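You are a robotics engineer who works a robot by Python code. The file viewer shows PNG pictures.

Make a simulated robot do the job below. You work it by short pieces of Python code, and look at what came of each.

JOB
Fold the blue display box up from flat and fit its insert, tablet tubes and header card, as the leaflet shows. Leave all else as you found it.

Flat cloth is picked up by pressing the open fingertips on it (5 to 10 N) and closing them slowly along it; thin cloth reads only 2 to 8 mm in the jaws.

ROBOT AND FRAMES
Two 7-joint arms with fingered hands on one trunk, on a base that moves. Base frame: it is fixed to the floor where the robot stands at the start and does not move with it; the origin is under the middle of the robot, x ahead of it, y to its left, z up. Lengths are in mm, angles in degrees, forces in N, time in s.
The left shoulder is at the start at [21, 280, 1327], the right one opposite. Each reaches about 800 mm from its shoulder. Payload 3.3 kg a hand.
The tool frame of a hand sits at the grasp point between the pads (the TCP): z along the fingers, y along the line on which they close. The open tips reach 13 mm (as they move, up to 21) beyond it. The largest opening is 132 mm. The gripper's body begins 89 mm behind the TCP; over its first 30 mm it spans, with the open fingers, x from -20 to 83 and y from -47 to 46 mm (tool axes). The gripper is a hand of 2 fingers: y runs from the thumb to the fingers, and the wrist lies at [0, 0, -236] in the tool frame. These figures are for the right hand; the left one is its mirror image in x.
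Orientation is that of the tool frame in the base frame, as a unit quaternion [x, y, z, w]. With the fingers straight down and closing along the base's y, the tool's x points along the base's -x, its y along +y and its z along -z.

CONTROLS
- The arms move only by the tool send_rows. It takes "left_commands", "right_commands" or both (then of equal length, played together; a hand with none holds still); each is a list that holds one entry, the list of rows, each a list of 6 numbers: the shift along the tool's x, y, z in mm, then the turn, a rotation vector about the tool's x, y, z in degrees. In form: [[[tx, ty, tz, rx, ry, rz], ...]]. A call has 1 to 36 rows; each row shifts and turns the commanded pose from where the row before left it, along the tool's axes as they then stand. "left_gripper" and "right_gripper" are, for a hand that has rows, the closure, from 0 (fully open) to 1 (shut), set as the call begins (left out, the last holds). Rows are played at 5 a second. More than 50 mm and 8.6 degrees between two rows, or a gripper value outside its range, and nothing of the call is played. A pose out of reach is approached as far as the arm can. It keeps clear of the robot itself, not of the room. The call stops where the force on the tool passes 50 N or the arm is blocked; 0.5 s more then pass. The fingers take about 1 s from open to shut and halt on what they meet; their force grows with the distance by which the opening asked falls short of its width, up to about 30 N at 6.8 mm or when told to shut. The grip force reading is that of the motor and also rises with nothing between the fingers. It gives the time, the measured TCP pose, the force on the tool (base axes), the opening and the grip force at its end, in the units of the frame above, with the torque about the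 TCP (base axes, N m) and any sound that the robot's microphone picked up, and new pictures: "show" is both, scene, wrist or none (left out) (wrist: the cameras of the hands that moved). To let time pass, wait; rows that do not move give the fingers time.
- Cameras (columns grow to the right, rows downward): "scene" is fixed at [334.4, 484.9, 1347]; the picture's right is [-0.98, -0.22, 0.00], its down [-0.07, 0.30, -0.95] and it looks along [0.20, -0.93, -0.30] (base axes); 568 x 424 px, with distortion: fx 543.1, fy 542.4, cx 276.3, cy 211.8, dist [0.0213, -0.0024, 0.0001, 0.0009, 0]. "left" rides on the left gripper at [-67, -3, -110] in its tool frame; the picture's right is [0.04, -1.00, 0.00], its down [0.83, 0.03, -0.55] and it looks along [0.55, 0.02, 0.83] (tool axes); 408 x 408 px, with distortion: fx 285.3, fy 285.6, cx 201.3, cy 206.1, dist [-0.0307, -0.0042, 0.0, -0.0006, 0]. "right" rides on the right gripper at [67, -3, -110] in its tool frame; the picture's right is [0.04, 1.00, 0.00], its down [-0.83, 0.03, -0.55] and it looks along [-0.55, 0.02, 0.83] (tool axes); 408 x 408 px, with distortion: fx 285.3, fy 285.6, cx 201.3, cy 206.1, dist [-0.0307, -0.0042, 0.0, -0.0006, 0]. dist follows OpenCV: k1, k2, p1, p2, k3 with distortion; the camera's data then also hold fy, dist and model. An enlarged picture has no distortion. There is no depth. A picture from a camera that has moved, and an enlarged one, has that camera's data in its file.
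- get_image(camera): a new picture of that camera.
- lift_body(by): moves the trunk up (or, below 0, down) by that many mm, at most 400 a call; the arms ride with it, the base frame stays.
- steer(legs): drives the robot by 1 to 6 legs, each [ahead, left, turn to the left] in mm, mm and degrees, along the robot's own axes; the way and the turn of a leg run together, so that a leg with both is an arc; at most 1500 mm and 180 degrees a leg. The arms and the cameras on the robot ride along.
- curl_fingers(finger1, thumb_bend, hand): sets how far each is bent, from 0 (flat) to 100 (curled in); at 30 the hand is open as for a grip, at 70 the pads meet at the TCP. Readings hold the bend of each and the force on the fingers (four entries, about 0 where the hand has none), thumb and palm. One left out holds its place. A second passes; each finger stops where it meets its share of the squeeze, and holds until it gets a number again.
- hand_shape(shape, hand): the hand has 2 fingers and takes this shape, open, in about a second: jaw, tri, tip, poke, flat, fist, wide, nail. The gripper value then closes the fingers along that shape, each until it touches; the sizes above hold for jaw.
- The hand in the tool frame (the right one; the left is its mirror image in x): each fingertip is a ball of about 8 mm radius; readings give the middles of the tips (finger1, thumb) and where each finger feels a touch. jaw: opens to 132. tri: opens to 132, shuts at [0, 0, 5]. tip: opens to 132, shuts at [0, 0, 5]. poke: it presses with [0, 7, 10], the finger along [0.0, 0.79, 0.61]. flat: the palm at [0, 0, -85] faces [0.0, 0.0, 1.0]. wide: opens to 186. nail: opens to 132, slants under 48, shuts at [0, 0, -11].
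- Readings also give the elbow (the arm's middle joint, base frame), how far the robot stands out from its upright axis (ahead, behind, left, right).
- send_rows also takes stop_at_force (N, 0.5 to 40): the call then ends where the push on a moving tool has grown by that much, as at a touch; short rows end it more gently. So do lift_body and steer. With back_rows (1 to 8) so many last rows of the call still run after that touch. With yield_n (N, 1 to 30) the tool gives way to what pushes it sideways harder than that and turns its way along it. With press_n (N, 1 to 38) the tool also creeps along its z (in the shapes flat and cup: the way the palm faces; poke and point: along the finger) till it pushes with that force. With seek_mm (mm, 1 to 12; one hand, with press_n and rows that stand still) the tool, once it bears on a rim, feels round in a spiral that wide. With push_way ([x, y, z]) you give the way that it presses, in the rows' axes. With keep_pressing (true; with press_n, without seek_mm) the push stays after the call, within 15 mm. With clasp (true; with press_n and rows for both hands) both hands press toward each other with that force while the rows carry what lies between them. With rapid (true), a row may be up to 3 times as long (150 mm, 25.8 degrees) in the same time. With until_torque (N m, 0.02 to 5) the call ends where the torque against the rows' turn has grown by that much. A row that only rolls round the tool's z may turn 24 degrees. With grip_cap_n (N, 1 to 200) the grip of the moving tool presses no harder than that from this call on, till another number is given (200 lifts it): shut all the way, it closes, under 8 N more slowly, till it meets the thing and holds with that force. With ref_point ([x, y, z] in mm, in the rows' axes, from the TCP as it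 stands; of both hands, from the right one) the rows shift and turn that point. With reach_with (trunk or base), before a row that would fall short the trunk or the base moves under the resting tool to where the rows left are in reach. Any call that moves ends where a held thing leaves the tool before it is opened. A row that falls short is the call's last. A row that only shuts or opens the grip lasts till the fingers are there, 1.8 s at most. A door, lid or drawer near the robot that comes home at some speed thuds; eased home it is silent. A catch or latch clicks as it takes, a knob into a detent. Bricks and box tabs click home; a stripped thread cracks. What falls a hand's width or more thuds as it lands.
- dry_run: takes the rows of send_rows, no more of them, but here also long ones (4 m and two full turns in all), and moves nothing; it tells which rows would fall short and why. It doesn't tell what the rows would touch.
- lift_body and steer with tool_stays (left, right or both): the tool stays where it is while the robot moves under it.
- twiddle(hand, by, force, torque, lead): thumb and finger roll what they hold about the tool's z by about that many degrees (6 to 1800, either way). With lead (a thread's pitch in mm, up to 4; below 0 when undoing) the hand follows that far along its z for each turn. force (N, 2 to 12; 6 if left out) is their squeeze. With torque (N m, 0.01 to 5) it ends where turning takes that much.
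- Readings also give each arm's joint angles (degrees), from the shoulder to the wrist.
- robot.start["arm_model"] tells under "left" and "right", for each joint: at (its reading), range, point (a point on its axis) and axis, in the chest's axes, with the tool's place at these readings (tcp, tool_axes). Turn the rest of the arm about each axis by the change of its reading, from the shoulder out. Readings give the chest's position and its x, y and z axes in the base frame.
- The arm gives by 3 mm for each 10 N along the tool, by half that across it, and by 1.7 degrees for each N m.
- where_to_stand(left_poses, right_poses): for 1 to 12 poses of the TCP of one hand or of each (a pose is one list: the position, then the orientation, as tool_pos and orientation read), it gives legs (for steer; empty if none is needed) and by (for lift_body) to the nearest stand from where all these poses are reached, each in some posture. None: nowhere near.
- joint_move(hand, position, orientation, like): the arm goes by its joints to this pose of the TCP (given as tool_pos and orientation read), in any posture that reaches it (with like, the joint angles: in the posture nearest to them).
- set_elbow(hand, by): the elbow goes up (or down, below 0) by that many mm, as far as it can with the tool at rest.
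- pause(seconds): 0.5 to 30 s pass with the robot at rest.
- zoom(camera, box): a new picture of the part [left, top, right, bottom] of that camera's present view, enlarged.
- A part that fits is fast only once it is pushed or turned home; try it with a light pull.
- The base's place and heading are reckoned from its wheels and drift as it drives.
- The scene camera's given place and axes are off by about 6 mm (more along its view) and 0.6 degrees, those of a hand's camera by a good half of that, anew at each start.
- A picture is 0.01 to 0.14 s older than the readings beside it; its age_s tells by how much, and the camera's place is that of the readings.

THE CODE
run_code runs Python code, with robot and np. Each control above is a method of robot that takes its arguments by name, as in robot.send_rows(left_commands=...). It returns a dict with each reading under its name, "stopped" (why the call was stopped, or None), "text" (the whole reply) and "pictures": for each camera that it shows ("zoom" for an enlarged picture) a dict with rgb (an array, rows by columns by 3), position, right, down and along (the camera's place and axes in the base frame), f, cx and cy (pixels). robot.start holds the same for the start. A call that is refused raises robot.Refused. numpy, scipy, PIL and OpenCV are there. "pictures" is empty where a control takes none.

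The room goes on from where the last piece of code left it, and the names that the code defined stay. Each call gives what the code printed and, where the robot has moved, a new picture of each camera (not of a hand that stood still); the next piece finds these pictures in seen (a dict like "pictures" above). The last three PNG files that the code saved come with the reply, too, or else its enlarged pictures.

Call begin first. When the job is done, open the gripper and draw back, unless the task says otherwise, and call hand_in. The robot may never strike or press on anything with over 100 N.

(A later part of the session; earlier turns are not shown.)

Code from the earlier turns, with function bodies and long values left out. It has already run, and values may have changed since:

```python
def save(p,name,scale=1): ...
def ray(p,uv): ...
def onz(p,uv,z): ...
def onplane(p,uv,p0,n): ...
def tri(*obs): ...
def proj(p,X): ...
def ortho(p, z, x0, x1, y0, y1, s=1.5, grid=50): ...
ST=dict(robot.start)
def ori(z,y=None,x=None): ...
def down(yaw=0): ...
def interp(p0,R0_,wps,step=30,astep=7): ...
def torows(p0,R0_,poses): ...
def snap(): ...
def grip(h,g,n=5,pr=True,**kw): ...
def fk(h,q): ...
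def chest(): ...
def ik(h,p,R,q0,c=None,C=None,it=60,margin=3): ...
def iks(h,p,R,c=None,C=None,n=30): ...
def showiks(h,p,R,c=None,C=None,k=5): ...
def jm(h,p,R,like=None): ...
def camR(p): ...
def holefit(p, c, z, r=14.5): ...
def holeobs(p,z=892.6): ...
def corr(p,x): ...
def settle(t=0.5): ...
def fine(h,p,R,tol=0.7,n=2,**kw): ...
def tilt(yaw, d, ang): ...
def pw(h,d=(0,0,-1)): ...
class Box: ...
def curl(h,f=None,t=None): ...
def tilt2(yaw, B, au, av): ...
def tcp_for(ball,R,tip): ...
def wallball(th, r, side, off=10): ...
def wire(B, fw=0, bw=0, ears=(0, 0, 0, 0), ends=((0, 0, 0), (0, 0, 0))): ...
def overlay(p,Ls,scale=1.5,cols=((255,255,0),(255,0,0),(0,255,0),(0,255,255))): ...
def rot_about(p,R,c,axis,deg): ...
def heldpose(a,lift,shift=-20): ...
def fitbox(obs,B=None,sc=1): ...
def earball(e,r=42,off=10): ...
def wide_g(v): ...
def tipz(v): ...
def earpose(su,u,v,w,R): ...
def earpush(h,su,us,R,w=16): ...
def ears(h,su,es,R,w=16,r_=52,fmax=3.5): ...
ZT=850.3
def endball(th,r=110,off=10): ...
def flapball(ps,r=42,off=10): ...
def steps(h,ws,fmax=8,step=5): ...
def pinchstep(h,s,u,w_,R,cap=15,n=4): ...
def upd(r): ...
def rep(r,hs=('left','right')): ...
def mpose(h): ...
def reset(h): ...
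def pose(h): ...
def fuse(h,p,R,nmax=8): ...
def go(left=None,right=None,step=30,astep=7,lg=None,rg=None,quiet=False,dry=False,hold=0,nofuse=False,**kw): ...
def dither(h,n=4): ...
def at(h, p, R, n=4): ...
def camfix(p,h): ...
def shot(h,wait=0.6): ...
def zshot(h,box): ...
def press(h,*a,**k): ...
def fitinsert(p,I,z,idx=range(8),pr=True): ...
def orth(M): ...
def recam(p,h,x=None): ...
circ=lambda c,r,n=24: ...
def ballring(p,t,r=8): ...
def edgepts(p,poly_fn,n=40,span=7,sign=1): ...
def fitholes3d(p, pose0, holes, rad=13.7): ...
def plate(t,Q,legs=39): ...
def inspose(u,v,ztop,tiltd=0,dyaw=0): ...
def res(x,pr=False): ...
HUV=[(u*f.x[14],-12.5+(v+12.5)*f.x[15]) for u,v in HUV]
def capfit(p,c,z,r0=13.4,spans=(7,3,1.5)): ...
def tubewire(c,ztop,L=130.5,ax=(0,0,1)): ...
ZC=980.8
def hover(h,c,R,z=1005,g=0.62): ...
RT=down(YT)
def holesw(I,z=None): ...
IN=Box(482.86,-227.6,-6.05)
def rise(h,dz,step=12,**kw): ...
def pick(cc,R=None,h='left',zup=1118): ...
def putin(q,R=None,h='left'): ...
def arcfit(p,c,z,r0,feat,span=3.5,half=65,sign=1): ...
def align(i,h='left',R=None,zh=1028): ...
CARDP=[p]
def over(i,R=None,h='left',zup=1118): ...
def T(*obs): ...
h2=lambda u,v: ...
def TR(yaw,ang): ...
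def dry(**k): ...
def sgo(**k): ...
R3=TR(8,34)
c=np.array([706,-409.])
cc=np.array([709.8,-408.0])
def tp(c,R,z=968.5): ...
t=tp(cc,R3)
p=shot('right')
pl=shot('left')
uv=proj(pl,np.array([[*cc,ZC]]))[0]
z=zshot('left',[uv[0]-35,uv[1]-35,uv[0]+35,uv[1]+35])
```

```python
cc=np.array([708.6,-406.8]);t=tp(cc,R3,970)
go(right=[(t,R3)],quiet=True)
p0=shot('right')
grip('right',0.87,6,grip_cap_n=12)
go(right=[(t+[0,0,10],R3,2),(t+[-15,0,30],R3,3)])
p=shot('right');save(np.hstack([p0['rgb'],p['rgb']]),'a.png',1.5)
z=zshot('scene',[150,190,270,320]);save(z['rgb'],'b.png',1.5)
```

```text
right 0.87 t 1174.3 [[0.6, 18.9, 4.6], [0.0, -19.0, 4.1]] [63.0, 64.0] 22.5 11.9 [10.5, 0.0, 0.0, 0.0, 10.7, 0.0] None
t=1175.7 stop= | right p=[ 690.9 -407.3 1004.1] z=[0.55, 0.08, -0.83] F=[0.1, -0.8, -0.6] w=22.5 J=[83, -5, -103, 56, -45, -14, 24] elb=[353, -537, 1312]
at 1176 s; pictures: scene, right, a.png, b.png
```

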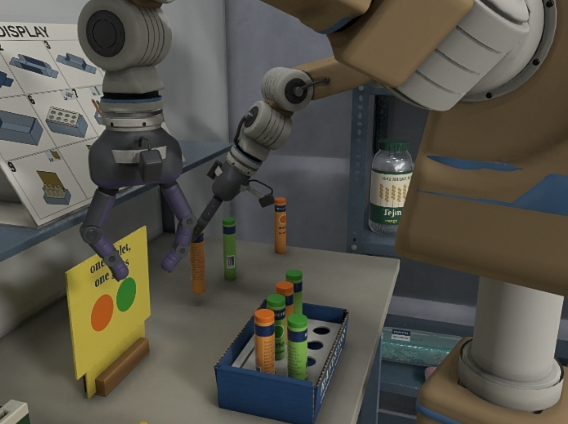

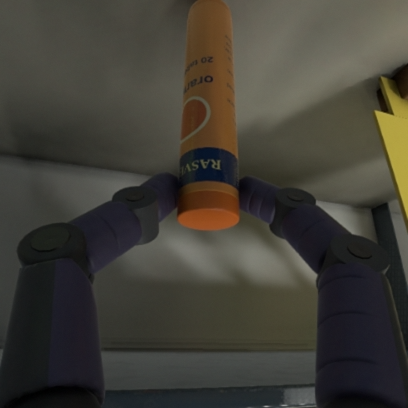

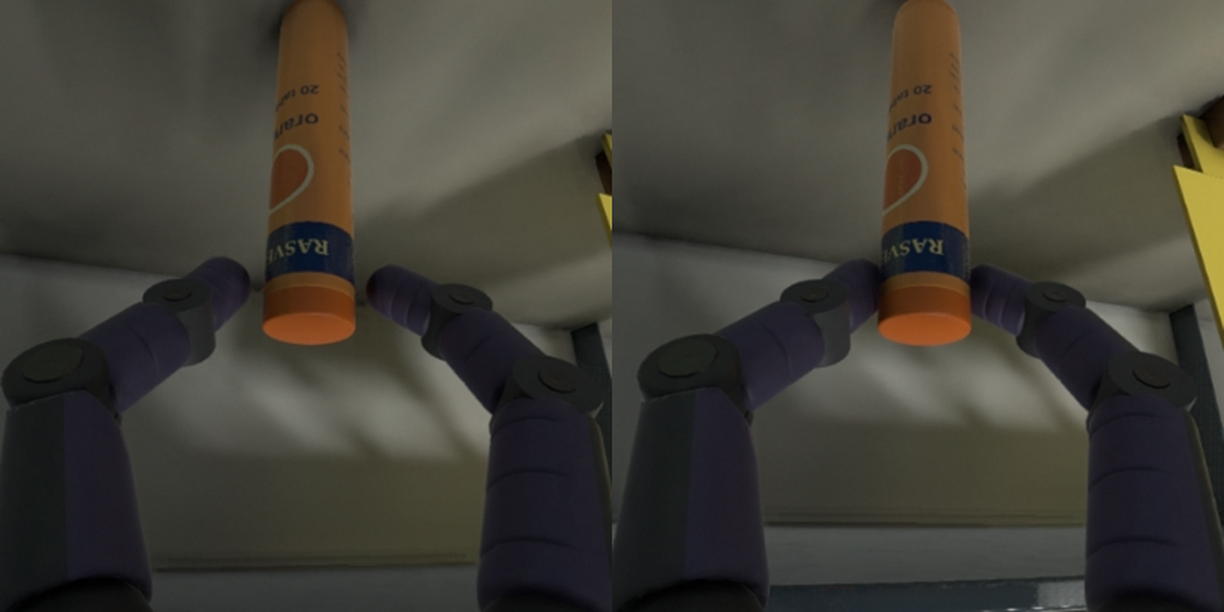

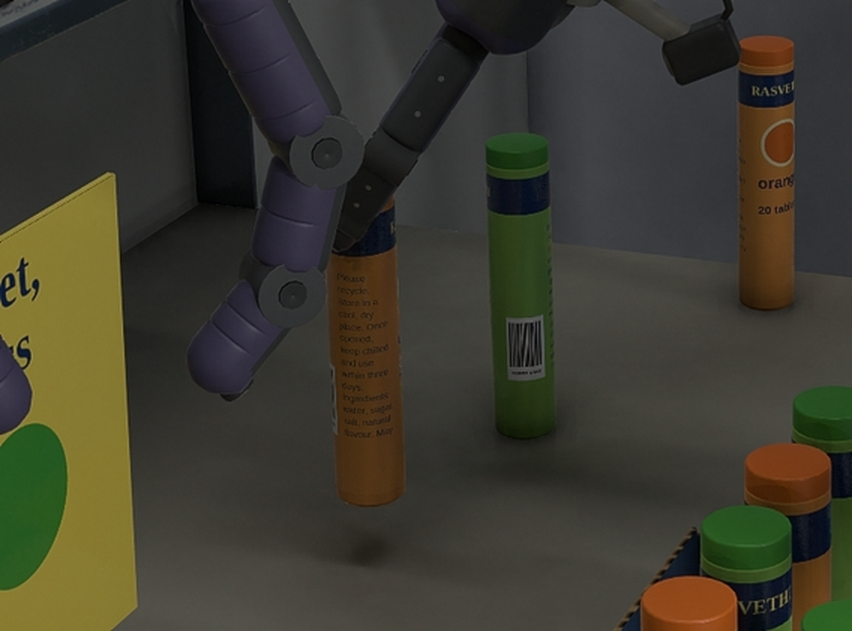

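```python
S=np.array([618,-305.])
print(ik('left',[*S,973],RT,ST['left_joint angles']),ik('left',[*S,1118],RT,ST['left_joint angles']))
def setdown(S,R,zb=970):
    t=tp(S,R,zb)
    sgo(right=[(t+[0,0,30],R)],step=15,quiet=True)
    r=sgo(right=[(t+[0,0,7],R,4),(t+[0,0,-5],R,8)],stop_at_force=2)
    return r
R4=TR(15,34)
r=setdown(S,R4)
p=shot('right');save(p['rgb'],'a.png',1.5)
z=zshot('scene',[170,220,310,370]);save(z['rgb'],'b.png',1.5)
```

```text
(array([  97. ,   -8.1, -130. ,   61.2,  -55.8,   24.4,   48.5]), array([ 545.2, -126.9, 1363.4])) (array([ 116.7,   -6. , -125.1,   68.2,  -63.9,   37.9,   48.7]), array([ 530.2, -109.3, 1461.5]))
every row is in reach
every row is in reach
t=1181.5 stop=stopped in row 12 (right hand): the force on the tool changed by as much as was asked; the | right p=[ 613.8 -305.9  974.1] z=[0.54, 0.14, -0.83] F=[0.6, -0.3, -1.1] w=22.9 J=[79, -7, -106, 75, -46, -29, 34] elb=[352, -521, 1293]
at 1182 s; pictures: scene, right, a.png, b.png
```

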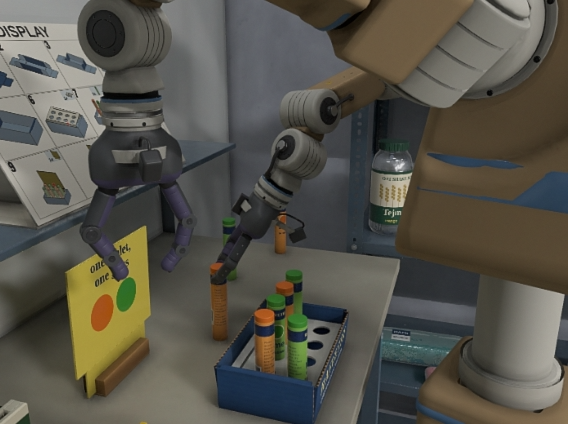

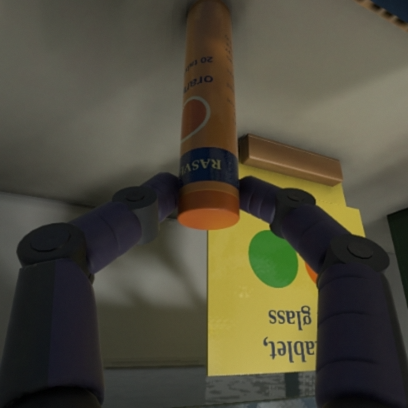

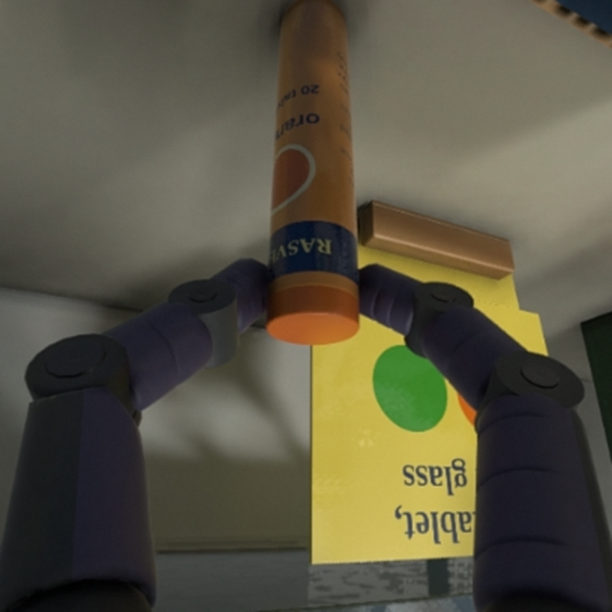

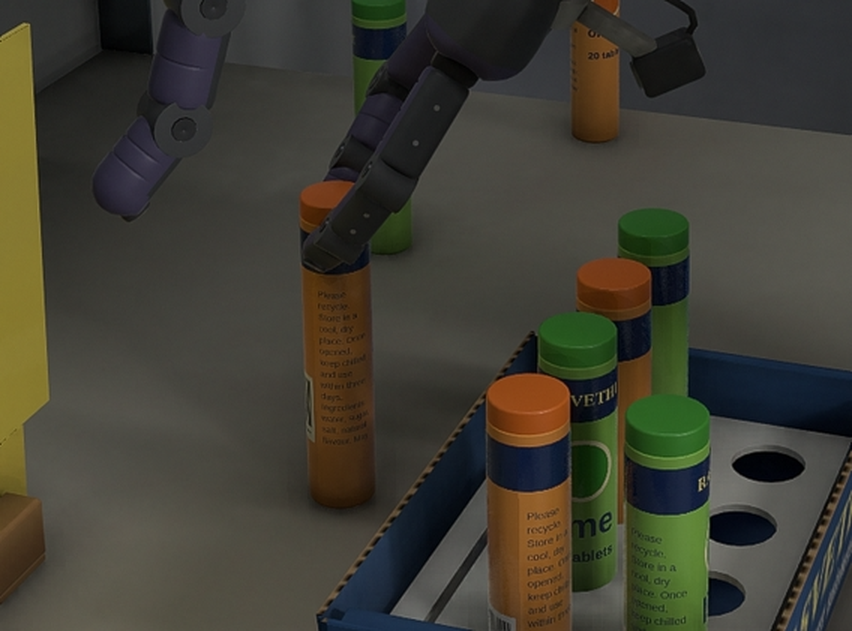

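```python
grip('right',0.72,4);rise('right',50)
R5=TR(-5,28);c=np.array([668,-541.])
sgo(right=[([655,-470,1030],R5),([c[0]-8,c[1],1015],R5)],rg=0.62,step=20)
cg,p=hover('right',c,R5,z=1003)
save(overlay(p,[tubewire(cg,ZC)],2),'a.png')
# left hand over the tube just set down
sgo(left=[([610,-200,1060],RT),([S[0],S[1],1022],RT)],lg=0.66,step=25)
cc,p=hover('left',S,RT,g=0.66)
save(overlay(p,[tubewire(cc,ZC)+tubewire(cg,ZC)],2),'b.png');pl=p
```

```text
right 0.72 t 1183.7 [[0.3, 27.7, 4.9], [-0.2, -27.1, 4.2]] [59.0, 59.0] 36.8 0.1 [0.0, 0.0, 0.1, 0.0, 0.1, 0.0] None
every row is in reach
t=1188.4 stop= | right p=[ 659.9 -541.4 1015.1] z=[0.47, -0.04, -0.88] F=[0.2, -0.1, 0.6] w=49.3 J=[88, 9, -102, 60, -54, -11, 30] elb=[330, -601, 1328]
cap [ 674.5 -541.8] r 13.61 err 0.11
every row is in reach
t=1195.5 stop= | left p=[ 617.5 -304.9 1021.6] z=[0.0, -0.0, -1.0] F=[-0.1, 0.4, -1.1] w=44.8 J=[103, -4, -123, 69, -62, 23, 49] elb=[549, -112, 1399]
cap [ 617.1 -307.1] r 13.59 err 0.09
at 1199 s; pictures: scene, right, left, a.png, b.png
```

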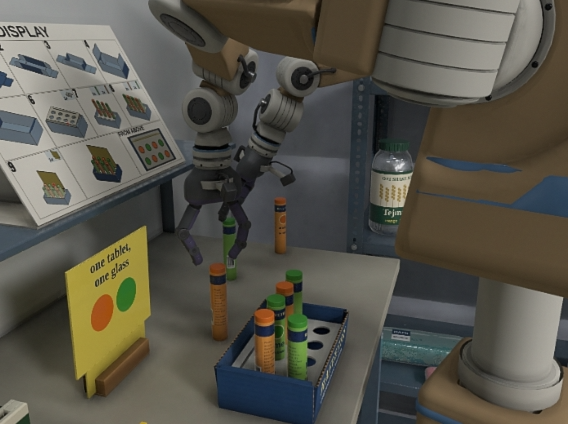

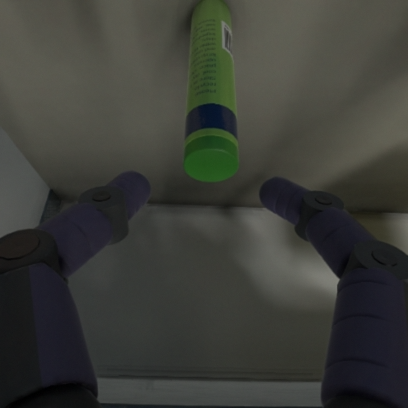

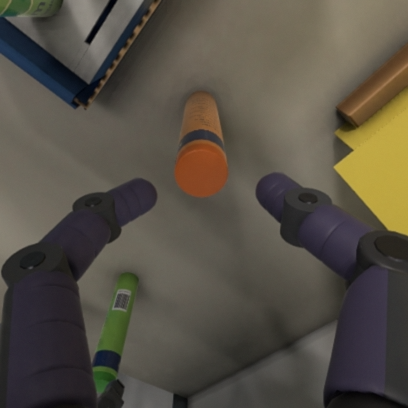

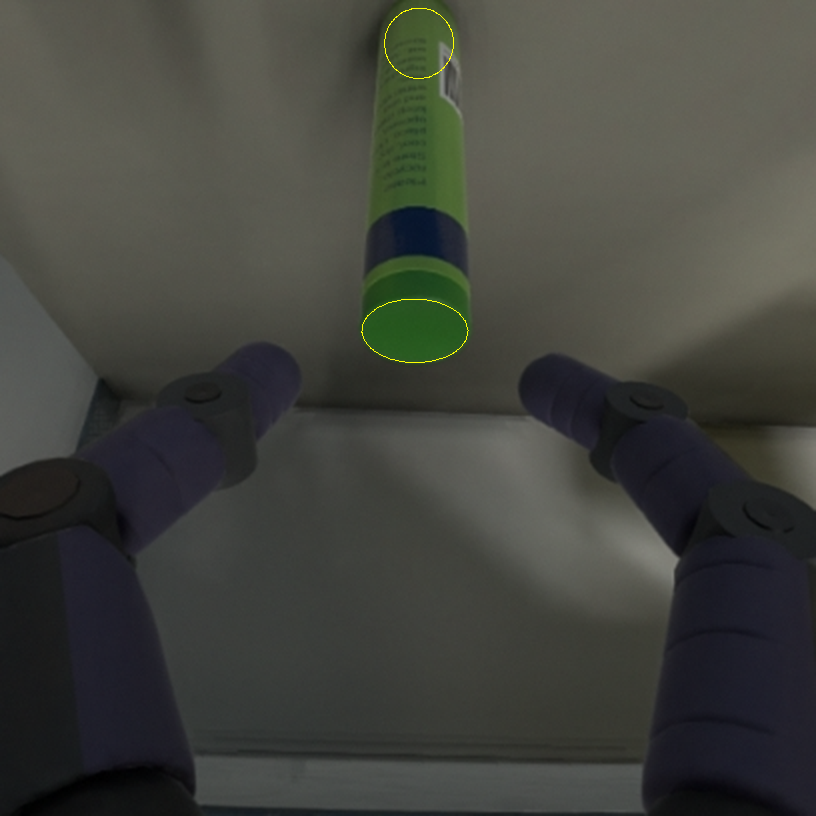

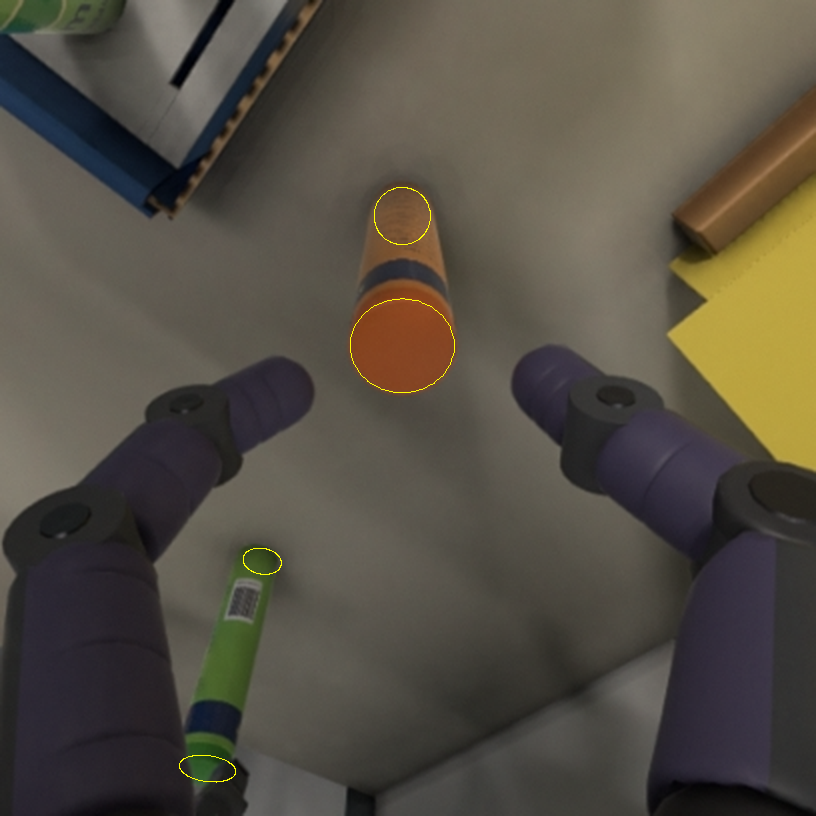

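```python
q=IN(*HUV[1]);assert dry(left=[([*cc,973],RT),([*cc,1118],RT),([q[0],q[1],1118],RT),([q[0],q[1],976],RT)])
pick(cc)
q,q2=over(1)
if np.linalg.norm(q2-q[:2])<2.8:
    ok=putin(q2);print(ok)
p=shot('left');save(p['rgb'],'b.png',1.5)
```

```text
every row is in reach
left 0.87 t 1203.8 [[-0.6, 19.3, 5.4], [0.0, -18.2, 3.9]] [63.0, 63.0] 21.9 9.7 [8.8, 0.1, 0.0, 0.1, 8.9, 0.1] None
t=1206.5 stop= | left p=[ 617.  -307.1 1117.9] z=[-0.0, 0.0, -1.0] F=[0.4, -0.8, -0.2] w=21.9 J=[115, -4, -120, 68, -69, 35, 46] elb=[533, -107, 1456]
tcp [ 449.6 -201.1 1030. ] foot [ 449.6 -199.4] e 0.12 hole [ 449.6 -201.7] e 0.06 model [ 449.7 -201.1] corr [ 0.  -2.3]
t=1219.9 stop=stopped in row 11 (left hand): the force on the tool changed by as much as was asked; the  | left p=[ 449.4 -202.6  976.3] z=[0.0, 0.0, -1.0] F=[0.2, -0.6, -0.1] w=21.8 J=[98, 5, -115, 123, -66, -7, 89] elb=[571, -75, 1372]
True
at 1223 s; pictures: scene, left, a.png, b.png
```

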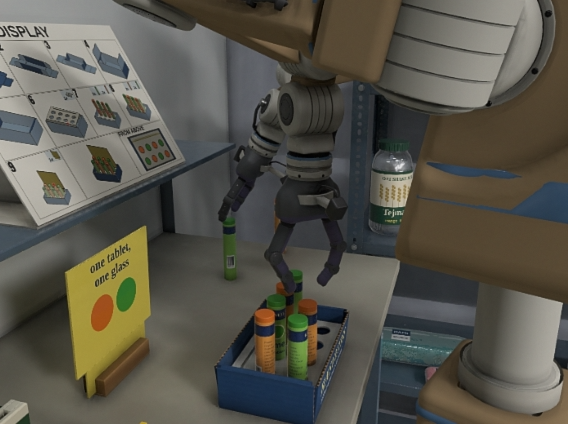

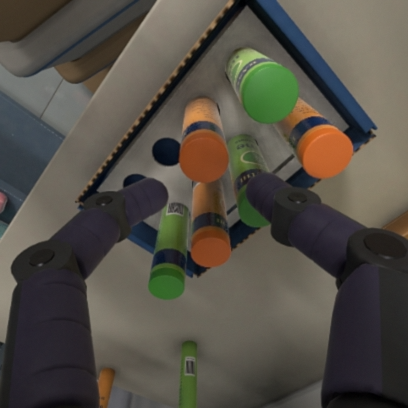

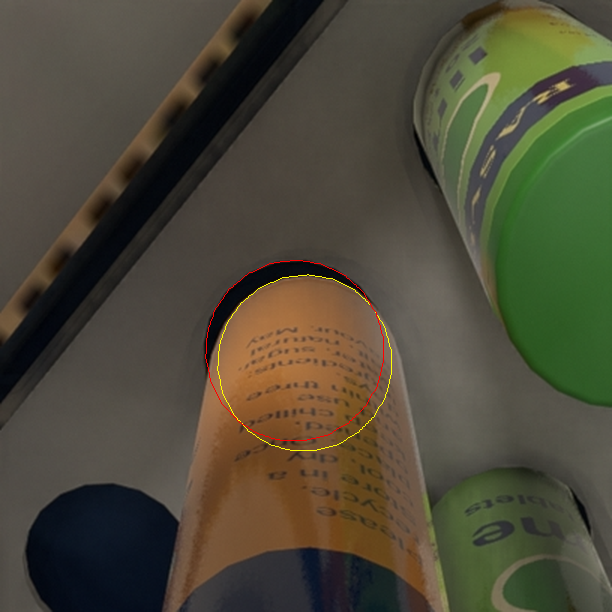

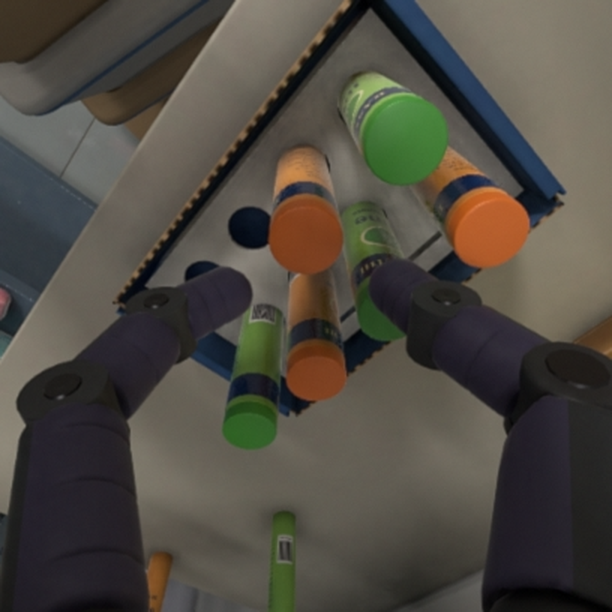

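```python
sgo(left=[([500,-170,1050],RT),([600,-80,1080],RT)],step=25)
cg=np.array([671,-540.8]);t=tp(cg,R5,970)
sgo(right=[(t+[0,0,25],R5),(t,R5)],rg=0.69,step=8,stop_at_force=3)
grip('right',0.74,3)
p=shot('right');save(overlay(p,[tubewire(cg,ZC),[ballring(p,t_) for t_ in ST['right_fingertips']]],2),'a.png')
z=zshot('scene',[200,180,270,290]);save(z['rgb'],'b.png',1.5)
```

```text
every row is in reach
t=1226.1 stop= | left p=[ 600.1  -79.6 1080.1] z=[-0.0, -0.0, -1.0] F=[-0.1, -0.4, -1.2] w=34.9 J=[117, 43, -116, 121, -74, 12, 50] elb=[574, 118, 1432]
every row is in reach
t=1227.8 stop= | right p=[ 668.9 -540.6  974.4] z=[0.47, -0.04, -0.88] F=[-0.3, -0.4, -1.2] w=40.6 J=[83, 5, -104, 51, -49, -10, 26] elb=[334, -580, 1304]
right 0.74 t 1228.8 [[-0.1, 24.7, 4.1], [-0.2, -26.0, 5.4]] [60.0, 60.0] 33.9 0.1 [0.0, 0.1, 0.0, 0.0, 0.1, 0.1] None
at 1229 s; pictures: scene, right, left, a.png, b.png
```

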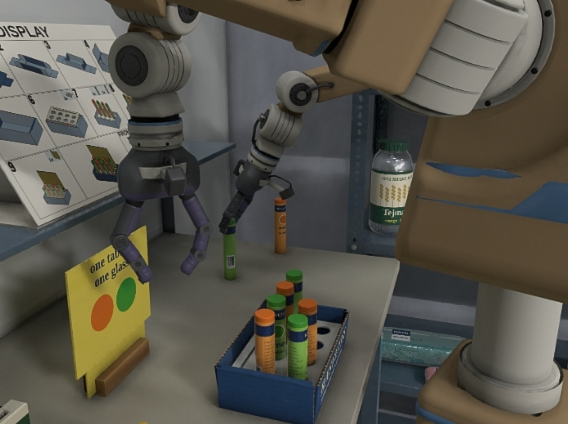

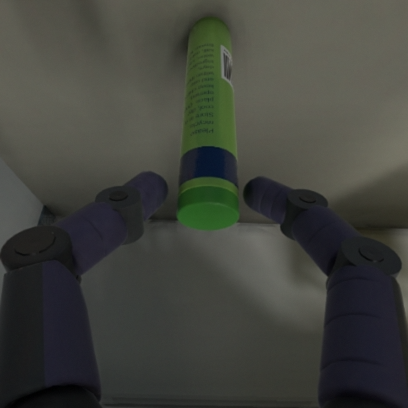

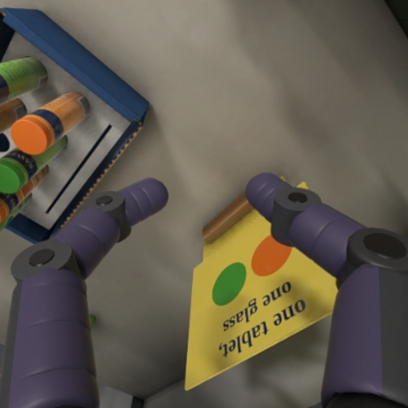

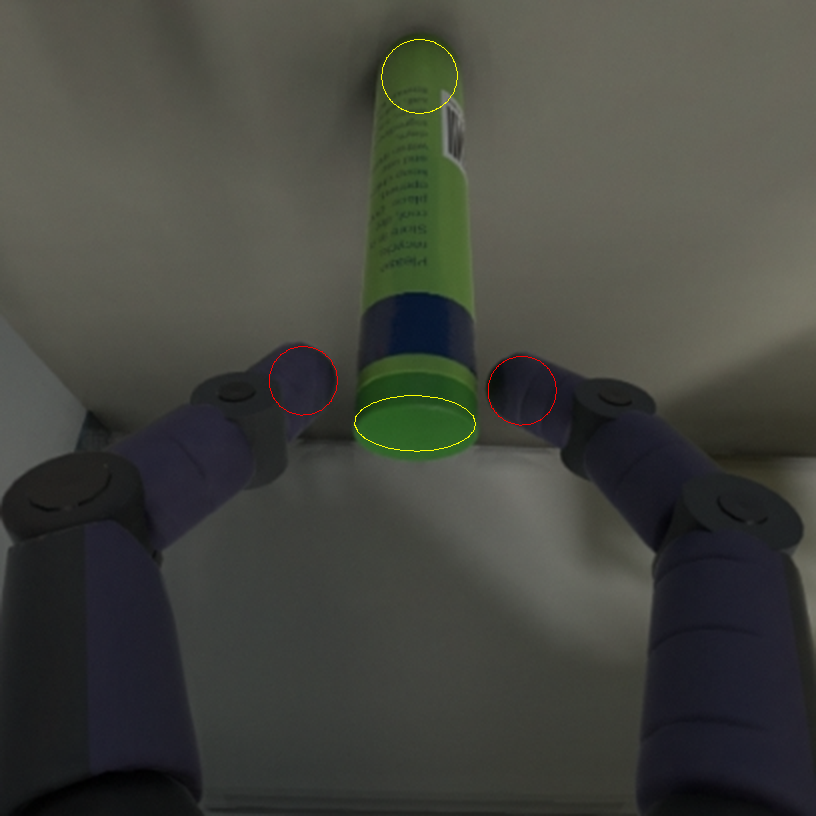

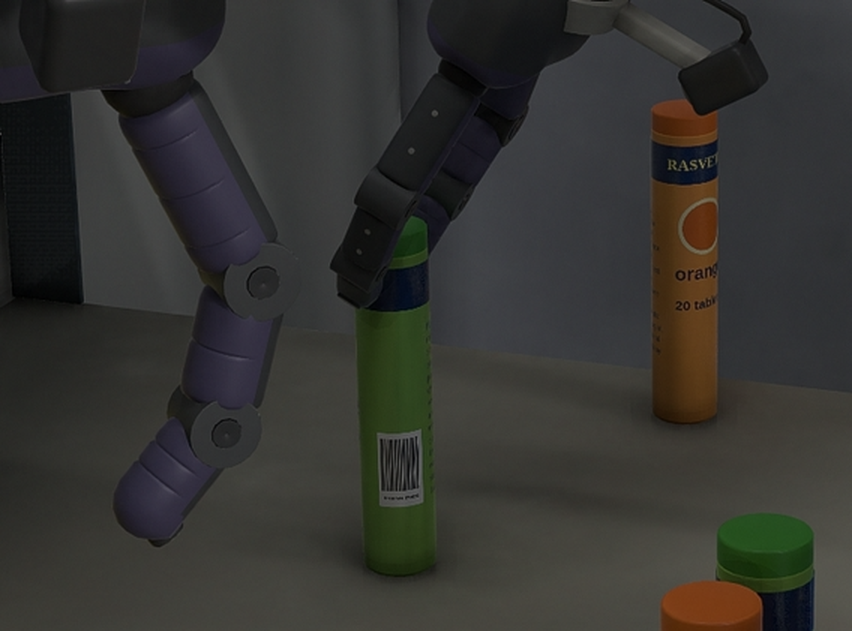

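```python
cg=np.array([670.2,-539.6]);t=tp(cg,R5,970)
go(right=[(t,R5)],quiet=True)
p0=shot('right')
r=grip('right',0.87,6,grip_cap_n=12);assert 21<r['right_grip_width']<26
go(right=[(t+[0,0,10],R5,2),(t+[-10,5,30],R5,3)])
p=shot('right')
R6=TR(15,28)
sgo(right=[(tp([640,-380],R6,1000),R6)],step=15,quiet=True)
r=setdown(S,R6)
p2=shot('right');save(np.hstack([p0['rgb'],p['rgb'],p2['rgb']]),'a.png',1.2)
z=zshot('scene',[170,220,310,370]);save(z['rgb'],'b.png',1.5)
```

```text
right 0.87 t 1232.4 [[0.2, 18.9, 4.8], [0.5, -17.8, 3.9]] [63.0, 64.0] 22.5 12.1 [10.9, 0.0, 0.0, 0.0, 10.9, 0.1] None
t=1233.8 stop= | right p=[ 657.7 -534.4 1004.6] z=[0.47, -0.04, -0.88] F=[-0.2, 1.3, -1.3] w=22.4 J=[87, 9, -101, 61, -54, -13, 31] elb=[332, -601, 1322]
every row is in reach
every row is in reach
every row is in reach
t=1241.6 stop=stopped in row 11 (right hand): the force on the tool changed by as much as was asked; the | right p=[ 616.5 -304.7  974.3] z=[0.46, 0.12, -0.88] F=[-1.0, -0.1, -0.2] w=22.2 J=[82, -11, -102, 68, -54, -21, 34] elb=[359, -500, 1295]
at 1242 s; pictures: scene, right, a.png, b.png
```

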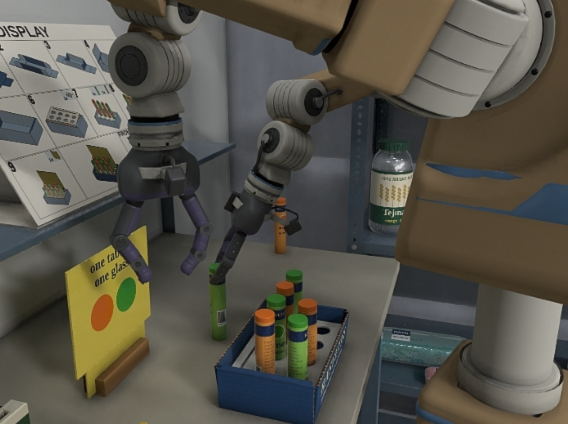

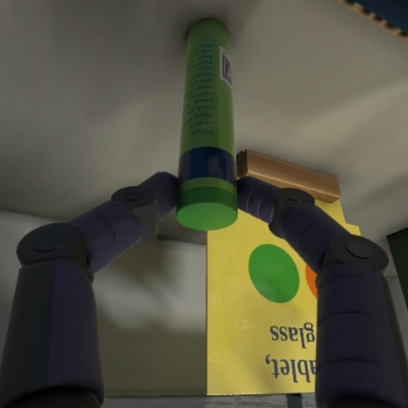

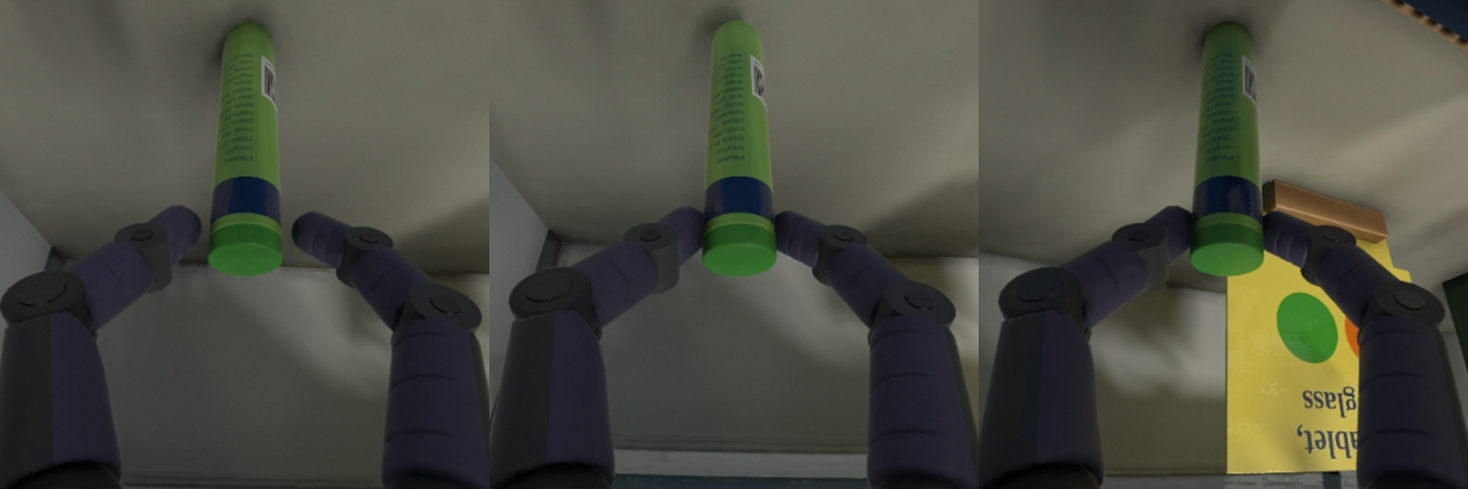

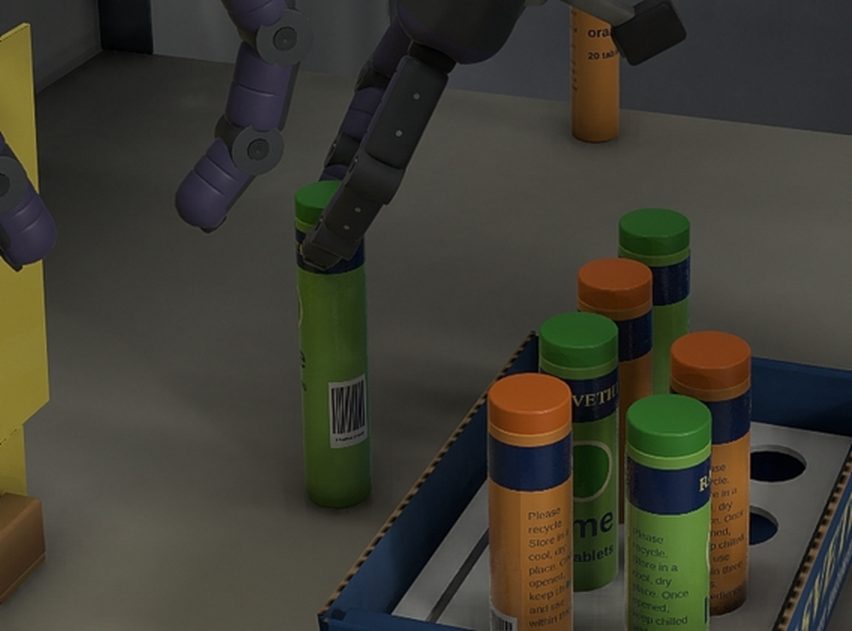

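```python
grip('right',0.72,4);rise('right',50)
R7=TR(-32,20)
sgo(right=[([640,-450,1035],TR(-5,25)),([600,-600,1035],TR(-25,20))],rg=0.62,step=20)
for yaw in (-25,-35,-45):
  for ang in (15,18,21,24):
    q_,e=ik('right',[594,-707,974],TR(yaw,ang),ST['right_joint angles']);print(yaw,ang,None if q_ is None else (q_.round().tolist(),e.round().tolist()))
p=shot('right');save(overlay(p,[tubewire((592,-707),ZC)],2),'a.png')
sgo(left=[([610,-200,1060],RT),([S[0],S[1],1022],RT)],lg=0.66,step=25)
cc,p=hover('left',S,RT,g=0.66)
save(overlay(p,[tubewire(cc,ZC)],1.5),'b.png');pl=p
```

```text
right 0.72 t 1243.8 [[-0.2, 26.4, 5.1], [0.3, -27.2, 5.0]] [59.0, 60.0] 35.5 0.0 [0.0, 0.0, 0.1, 0.1, 0.0, 0.1] None
every row is in reach
t=1248.9 stop= | right p=[ 599.4 -600.5 1034.8] z=[0.31, -0.14, -0.94] F=[-0.2, -0.4, -0.1] w=50.3 J=[90, 15, -93, 65, -73, -14, 49] elb=[314, -630, 1338]
-25 15 ([84.0, 4.0, -116.0, 15.0, -60.0, 19.0, 22.0], [342.0, -576.0, 1299.0])
-25 18 ([84.0, 15.0, -101.0, 35.0, -61.0, -0.0, 22.0], [317.0, -623.0, 1306.0])
-25 21 ([83.0, 20.0, -99.0, 46.0, -58.0, -7.0, 26.0], [300.0, -645.0, 1304.0])
-25 24 ([82.0, 24.0, -98.0, 54.0, -56.0, -11.0, 29.0], [287.0, -659.0, 1302.0])
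-35 15 ([84.0, 2.0, -122.0, 16.0, -59.0, 21.0, 36.0], [345.0, -569.0, 1298.0])
-35 18 ([83.0, 12.0, -100.0, 31.0, -63.0, -3.0, 31.0], [325.0, -610.0, 1304.0])
-35 21 ([83.0, 17.0, -98.0, 43.0, -61.0, -10.0, 36.0], [309.0, -633.0, 1303.0])
-35 24 ([82.0, 21.0, -98.0, 52.0, -59.0, -15.0, 39.0], [298.0, -647.0, 1301.0])
-45 15 ([84.0, -1.0, -135.0, 16.0, -56.0, 28.0, 54.0], [348.0, -558.0, 1295.0])
-45 18 ([83.0, 6.0, -101.0, 23.0, -64.0, -3.0, 38.0], [338.0, -586.0, 1302.0])
-45 21 ([83.0, 13.0, -98.0, 38.0, -63.0, -12.0, 45.0], [322.0, -615.0, 1302.0])
-45 24 ([82.0, 16.0, -97.0, 46.0, -62.0, -17.0, 48.0], [312.0, -629.0, 1300.0])
every row is in reach
t=1252.5 stop= | left p=[ 618.2 -305.1 1021.6] z=[-0.0, -0.0, -1.0] F=[-0.5, -0.8, 0.6] w=45.0 J=[101, -3, -119, 66, -67, 22, 45] elb=[551, -112, 1387]
cap [ 618.5 -307.9] r 13.63 err 0.08
at 1256 s; pictures: scene, right, left, a.png, b.png
```

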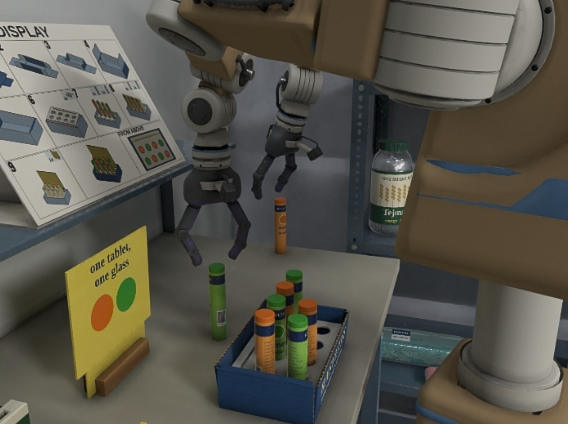

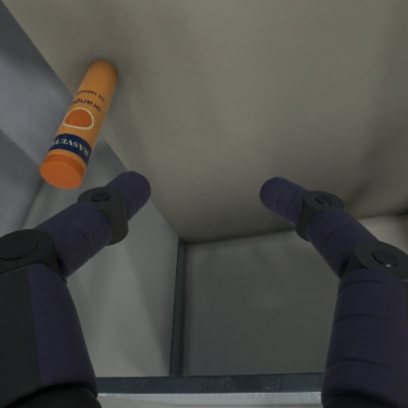

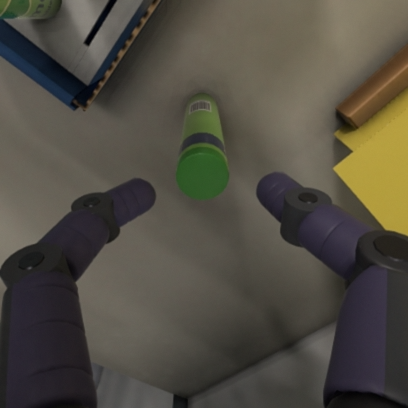

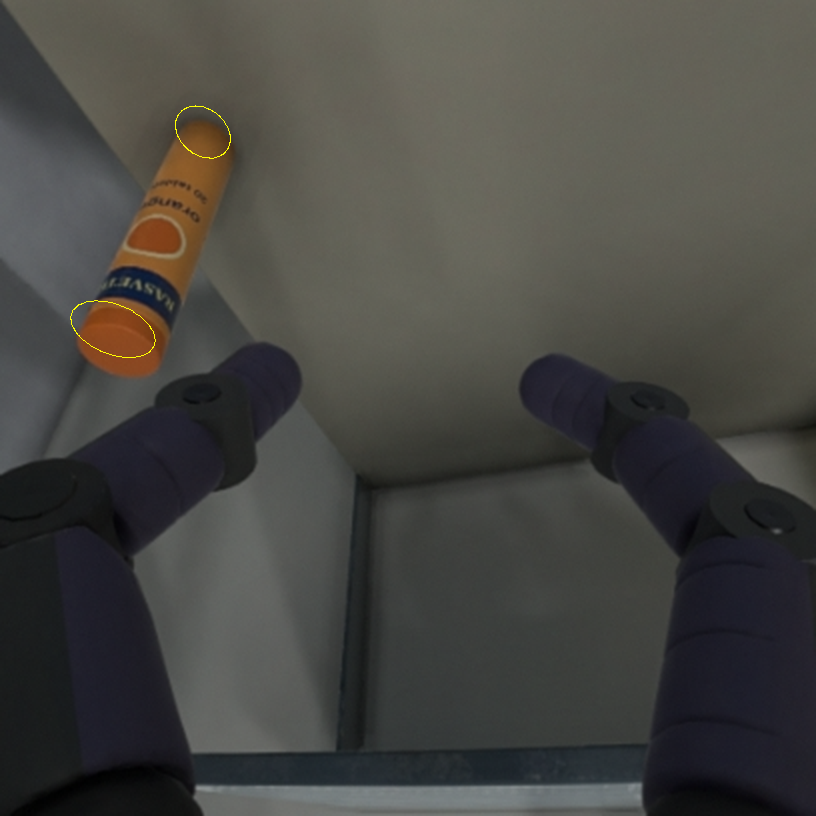

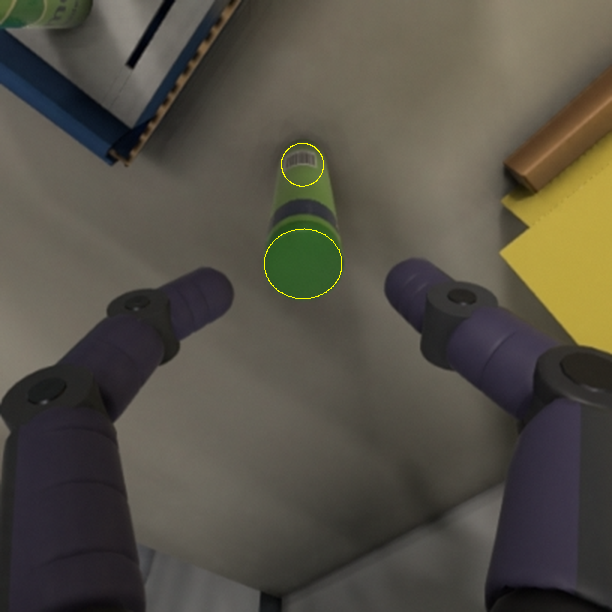

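```python
q=IN(*HUV[2]);assert dry(left=[([*cc,973],RT),([*cc,1118],RT),([q[0],q[1],1118],RT),([q[0],q[1],976],RT)])
pick(cc)
q,q2=over(2)
if np.linalg.norm(q2-q[:2])<2.8:
    ok=putin(q2);print(ok)
p=shot('left');save(p['rgb'],'b.png',1.5)
```

```text
every row is in reach
left 0.87 t 1260.8 [[0.0, 18.4, 5.0], [-0.3, -19.1, 3.5]] [64.0, 63.0] 22.7 10.1 [8.5, 0.0, 0.0, 0.1, 8.2, 0.0] None
t=1263.3 stop= | left p=[ 618.4 -307.8 1118.2] z=[0.0, 0.0, -1.0] F=[-0.1, 0.5, -0.8] w=22.7 J=[115, -4, -119, 68, -71, 34, 45] elb=[531, -104, 1454]
tcp [ 444.7 -246.5 1030.1] foot [ 445.4 -245.2] e 0.08 hole [ 443.7 -247.8] e 0.07 model [ 444.8 -246.6] corr [-1.7 -2.6]
at 1273 s; pictures: scene, left, a.png, b.png
```

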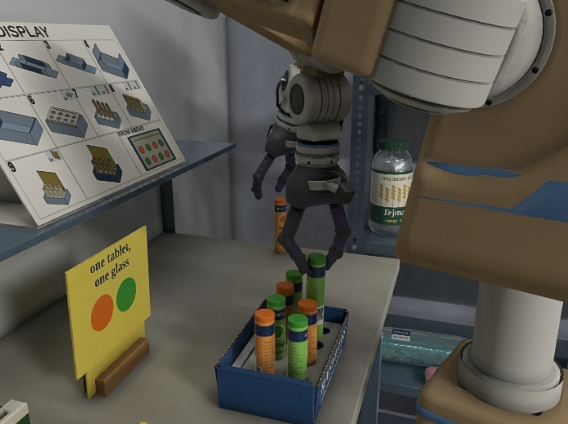

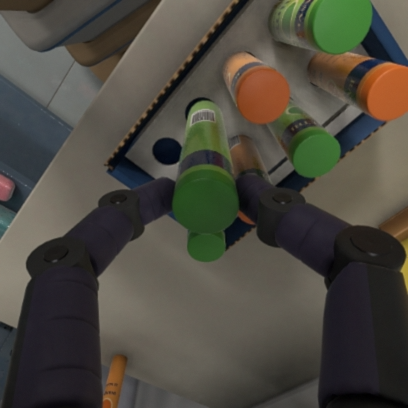

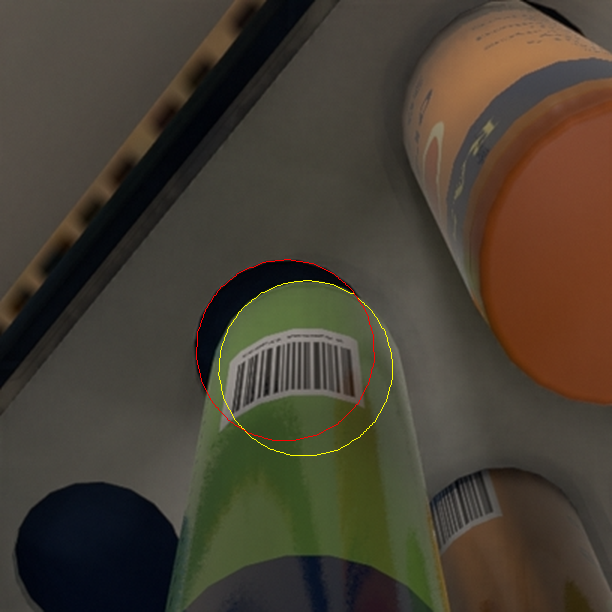

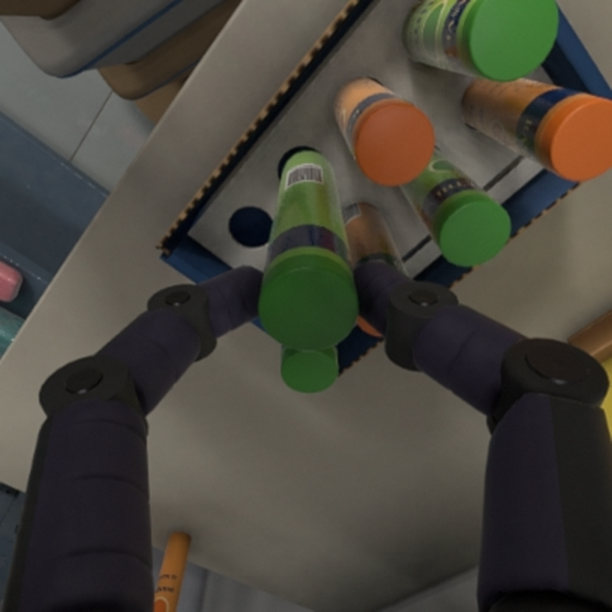

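```python
go(left=[([*q2,1030],RT)],quiet=True,hold=2)
q3=align(2)
if np.linalg.norm(q3-q2)<1.5:
    ok=putin(q3);print(ok)
    if ok:
        p=shot('left');save(p['rgb'],'b.png',1.5)
        sgo(left=[([500,-190,1050],RT),([600,-80,1080],RT)],step=25)
```

```text
tcp [ 442.9 -248.9 1030. ] foot [ 443.7 -247.9] e 0.11 hole [ 444.4 -248. ] e 0.06 model [ 444.8 -246.6] corr [ 0.7 -0.1]
t=1278.5 stop=stopped in row 11 (left hand): the force on the tool changed by as much as was asked; the  | left p=[ 442.4 -248.9  976. ] z=[-0.0, -0.0, -1.0] F=[0.4, 0.4, 0.5] w=23.1 J=[99, -2, -115, 113, -63, -2, 87] elb=[555, -109, 1376]
True
every row is in reach
t=1285.2 stop= | left p=[ 600.5  -80.1 1080.2] z=[-0.0, -0.0, -1.0] F=[0.7, 0.6, -1.1] w=35.7 J=[119, 42, -120, 121, -71, 12, 50] elb=[575, 115, 1445]
at 1285 s; pictures: scene, left, a.png, b.png
```

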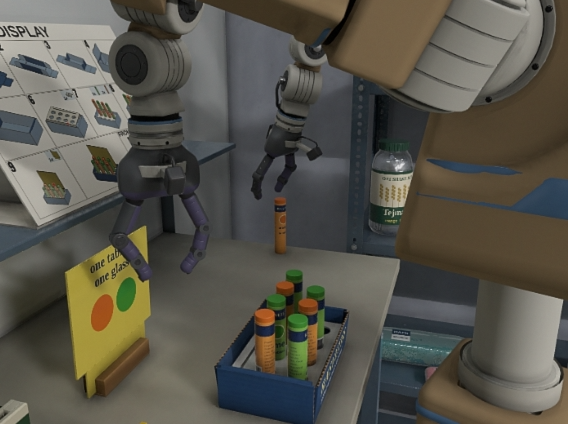

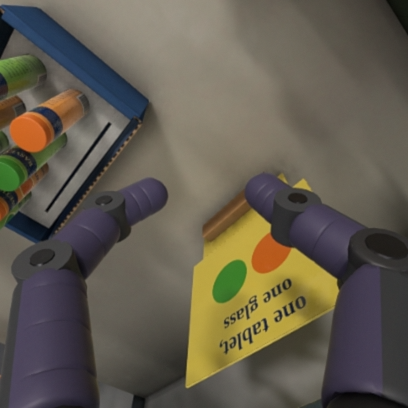

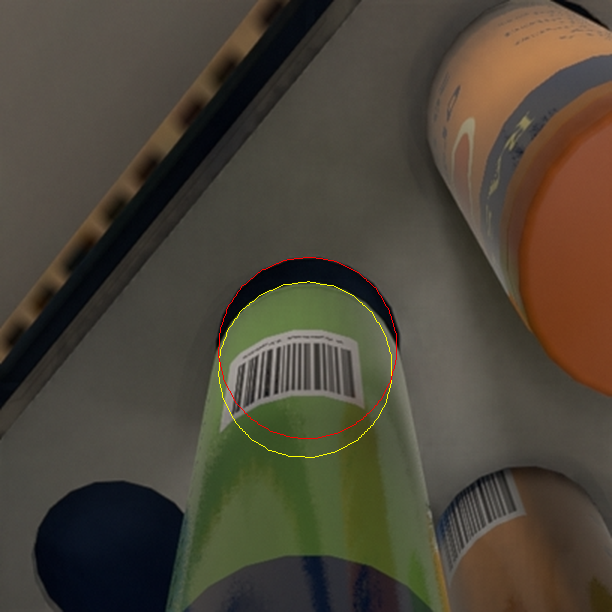

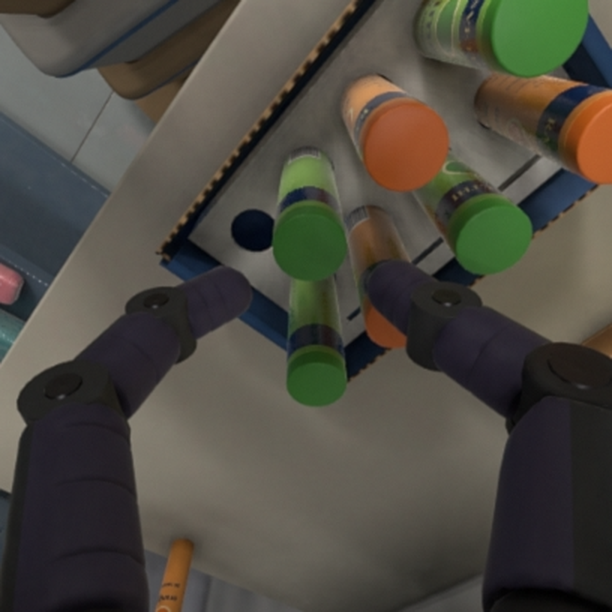

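```python
R7=TR(-40,21);c=np.array([600,-712.])
assert dry(right=[([605,-660,1025],TR(-35,20)),([*c,1003],R7),([*c,973],R7)])
r=go(right=[([605,-660,1025],TR(-35,20))],step=12,stop_at_force=6)
assert ST['right_elbow'][1]>-655 and not r['stopped']
r=go(right=[([*c,1010],R7)],step=12,stop_at_force=6)
assert ST['right_elbow'][1]>-660 and not r['stopped']
co,p=hover('right',c,R7,z=1003)
save(overlay(p,[tubewire(co,ZC)],2),'a.png')
```

```text
every row is in reach
t=1288.0 stop= | right p=[ 604.9 -660.1 1024.8] z=[0.28, -0.2, -0.94] F=[0.3, -0.1, -0.1] w=50.3 J=[88, 14, -95, 50, -70, -12, 45] elb=[317, -625, 1335]
t=1291.3 stop= | right p=[ 599.6 -711.7 1009.9] z=[0.27, -0.23, -0.93] F=[0.3, -0.4, -0.6] w=50.3 J=[86, 16, -96, 42, -66, -11, 42] elb=[310, -631, 1324]
cap [ 599.5 -710.1] r 13.58 err 0.09
at 1294 s; pictures: scene, right, a.png
```

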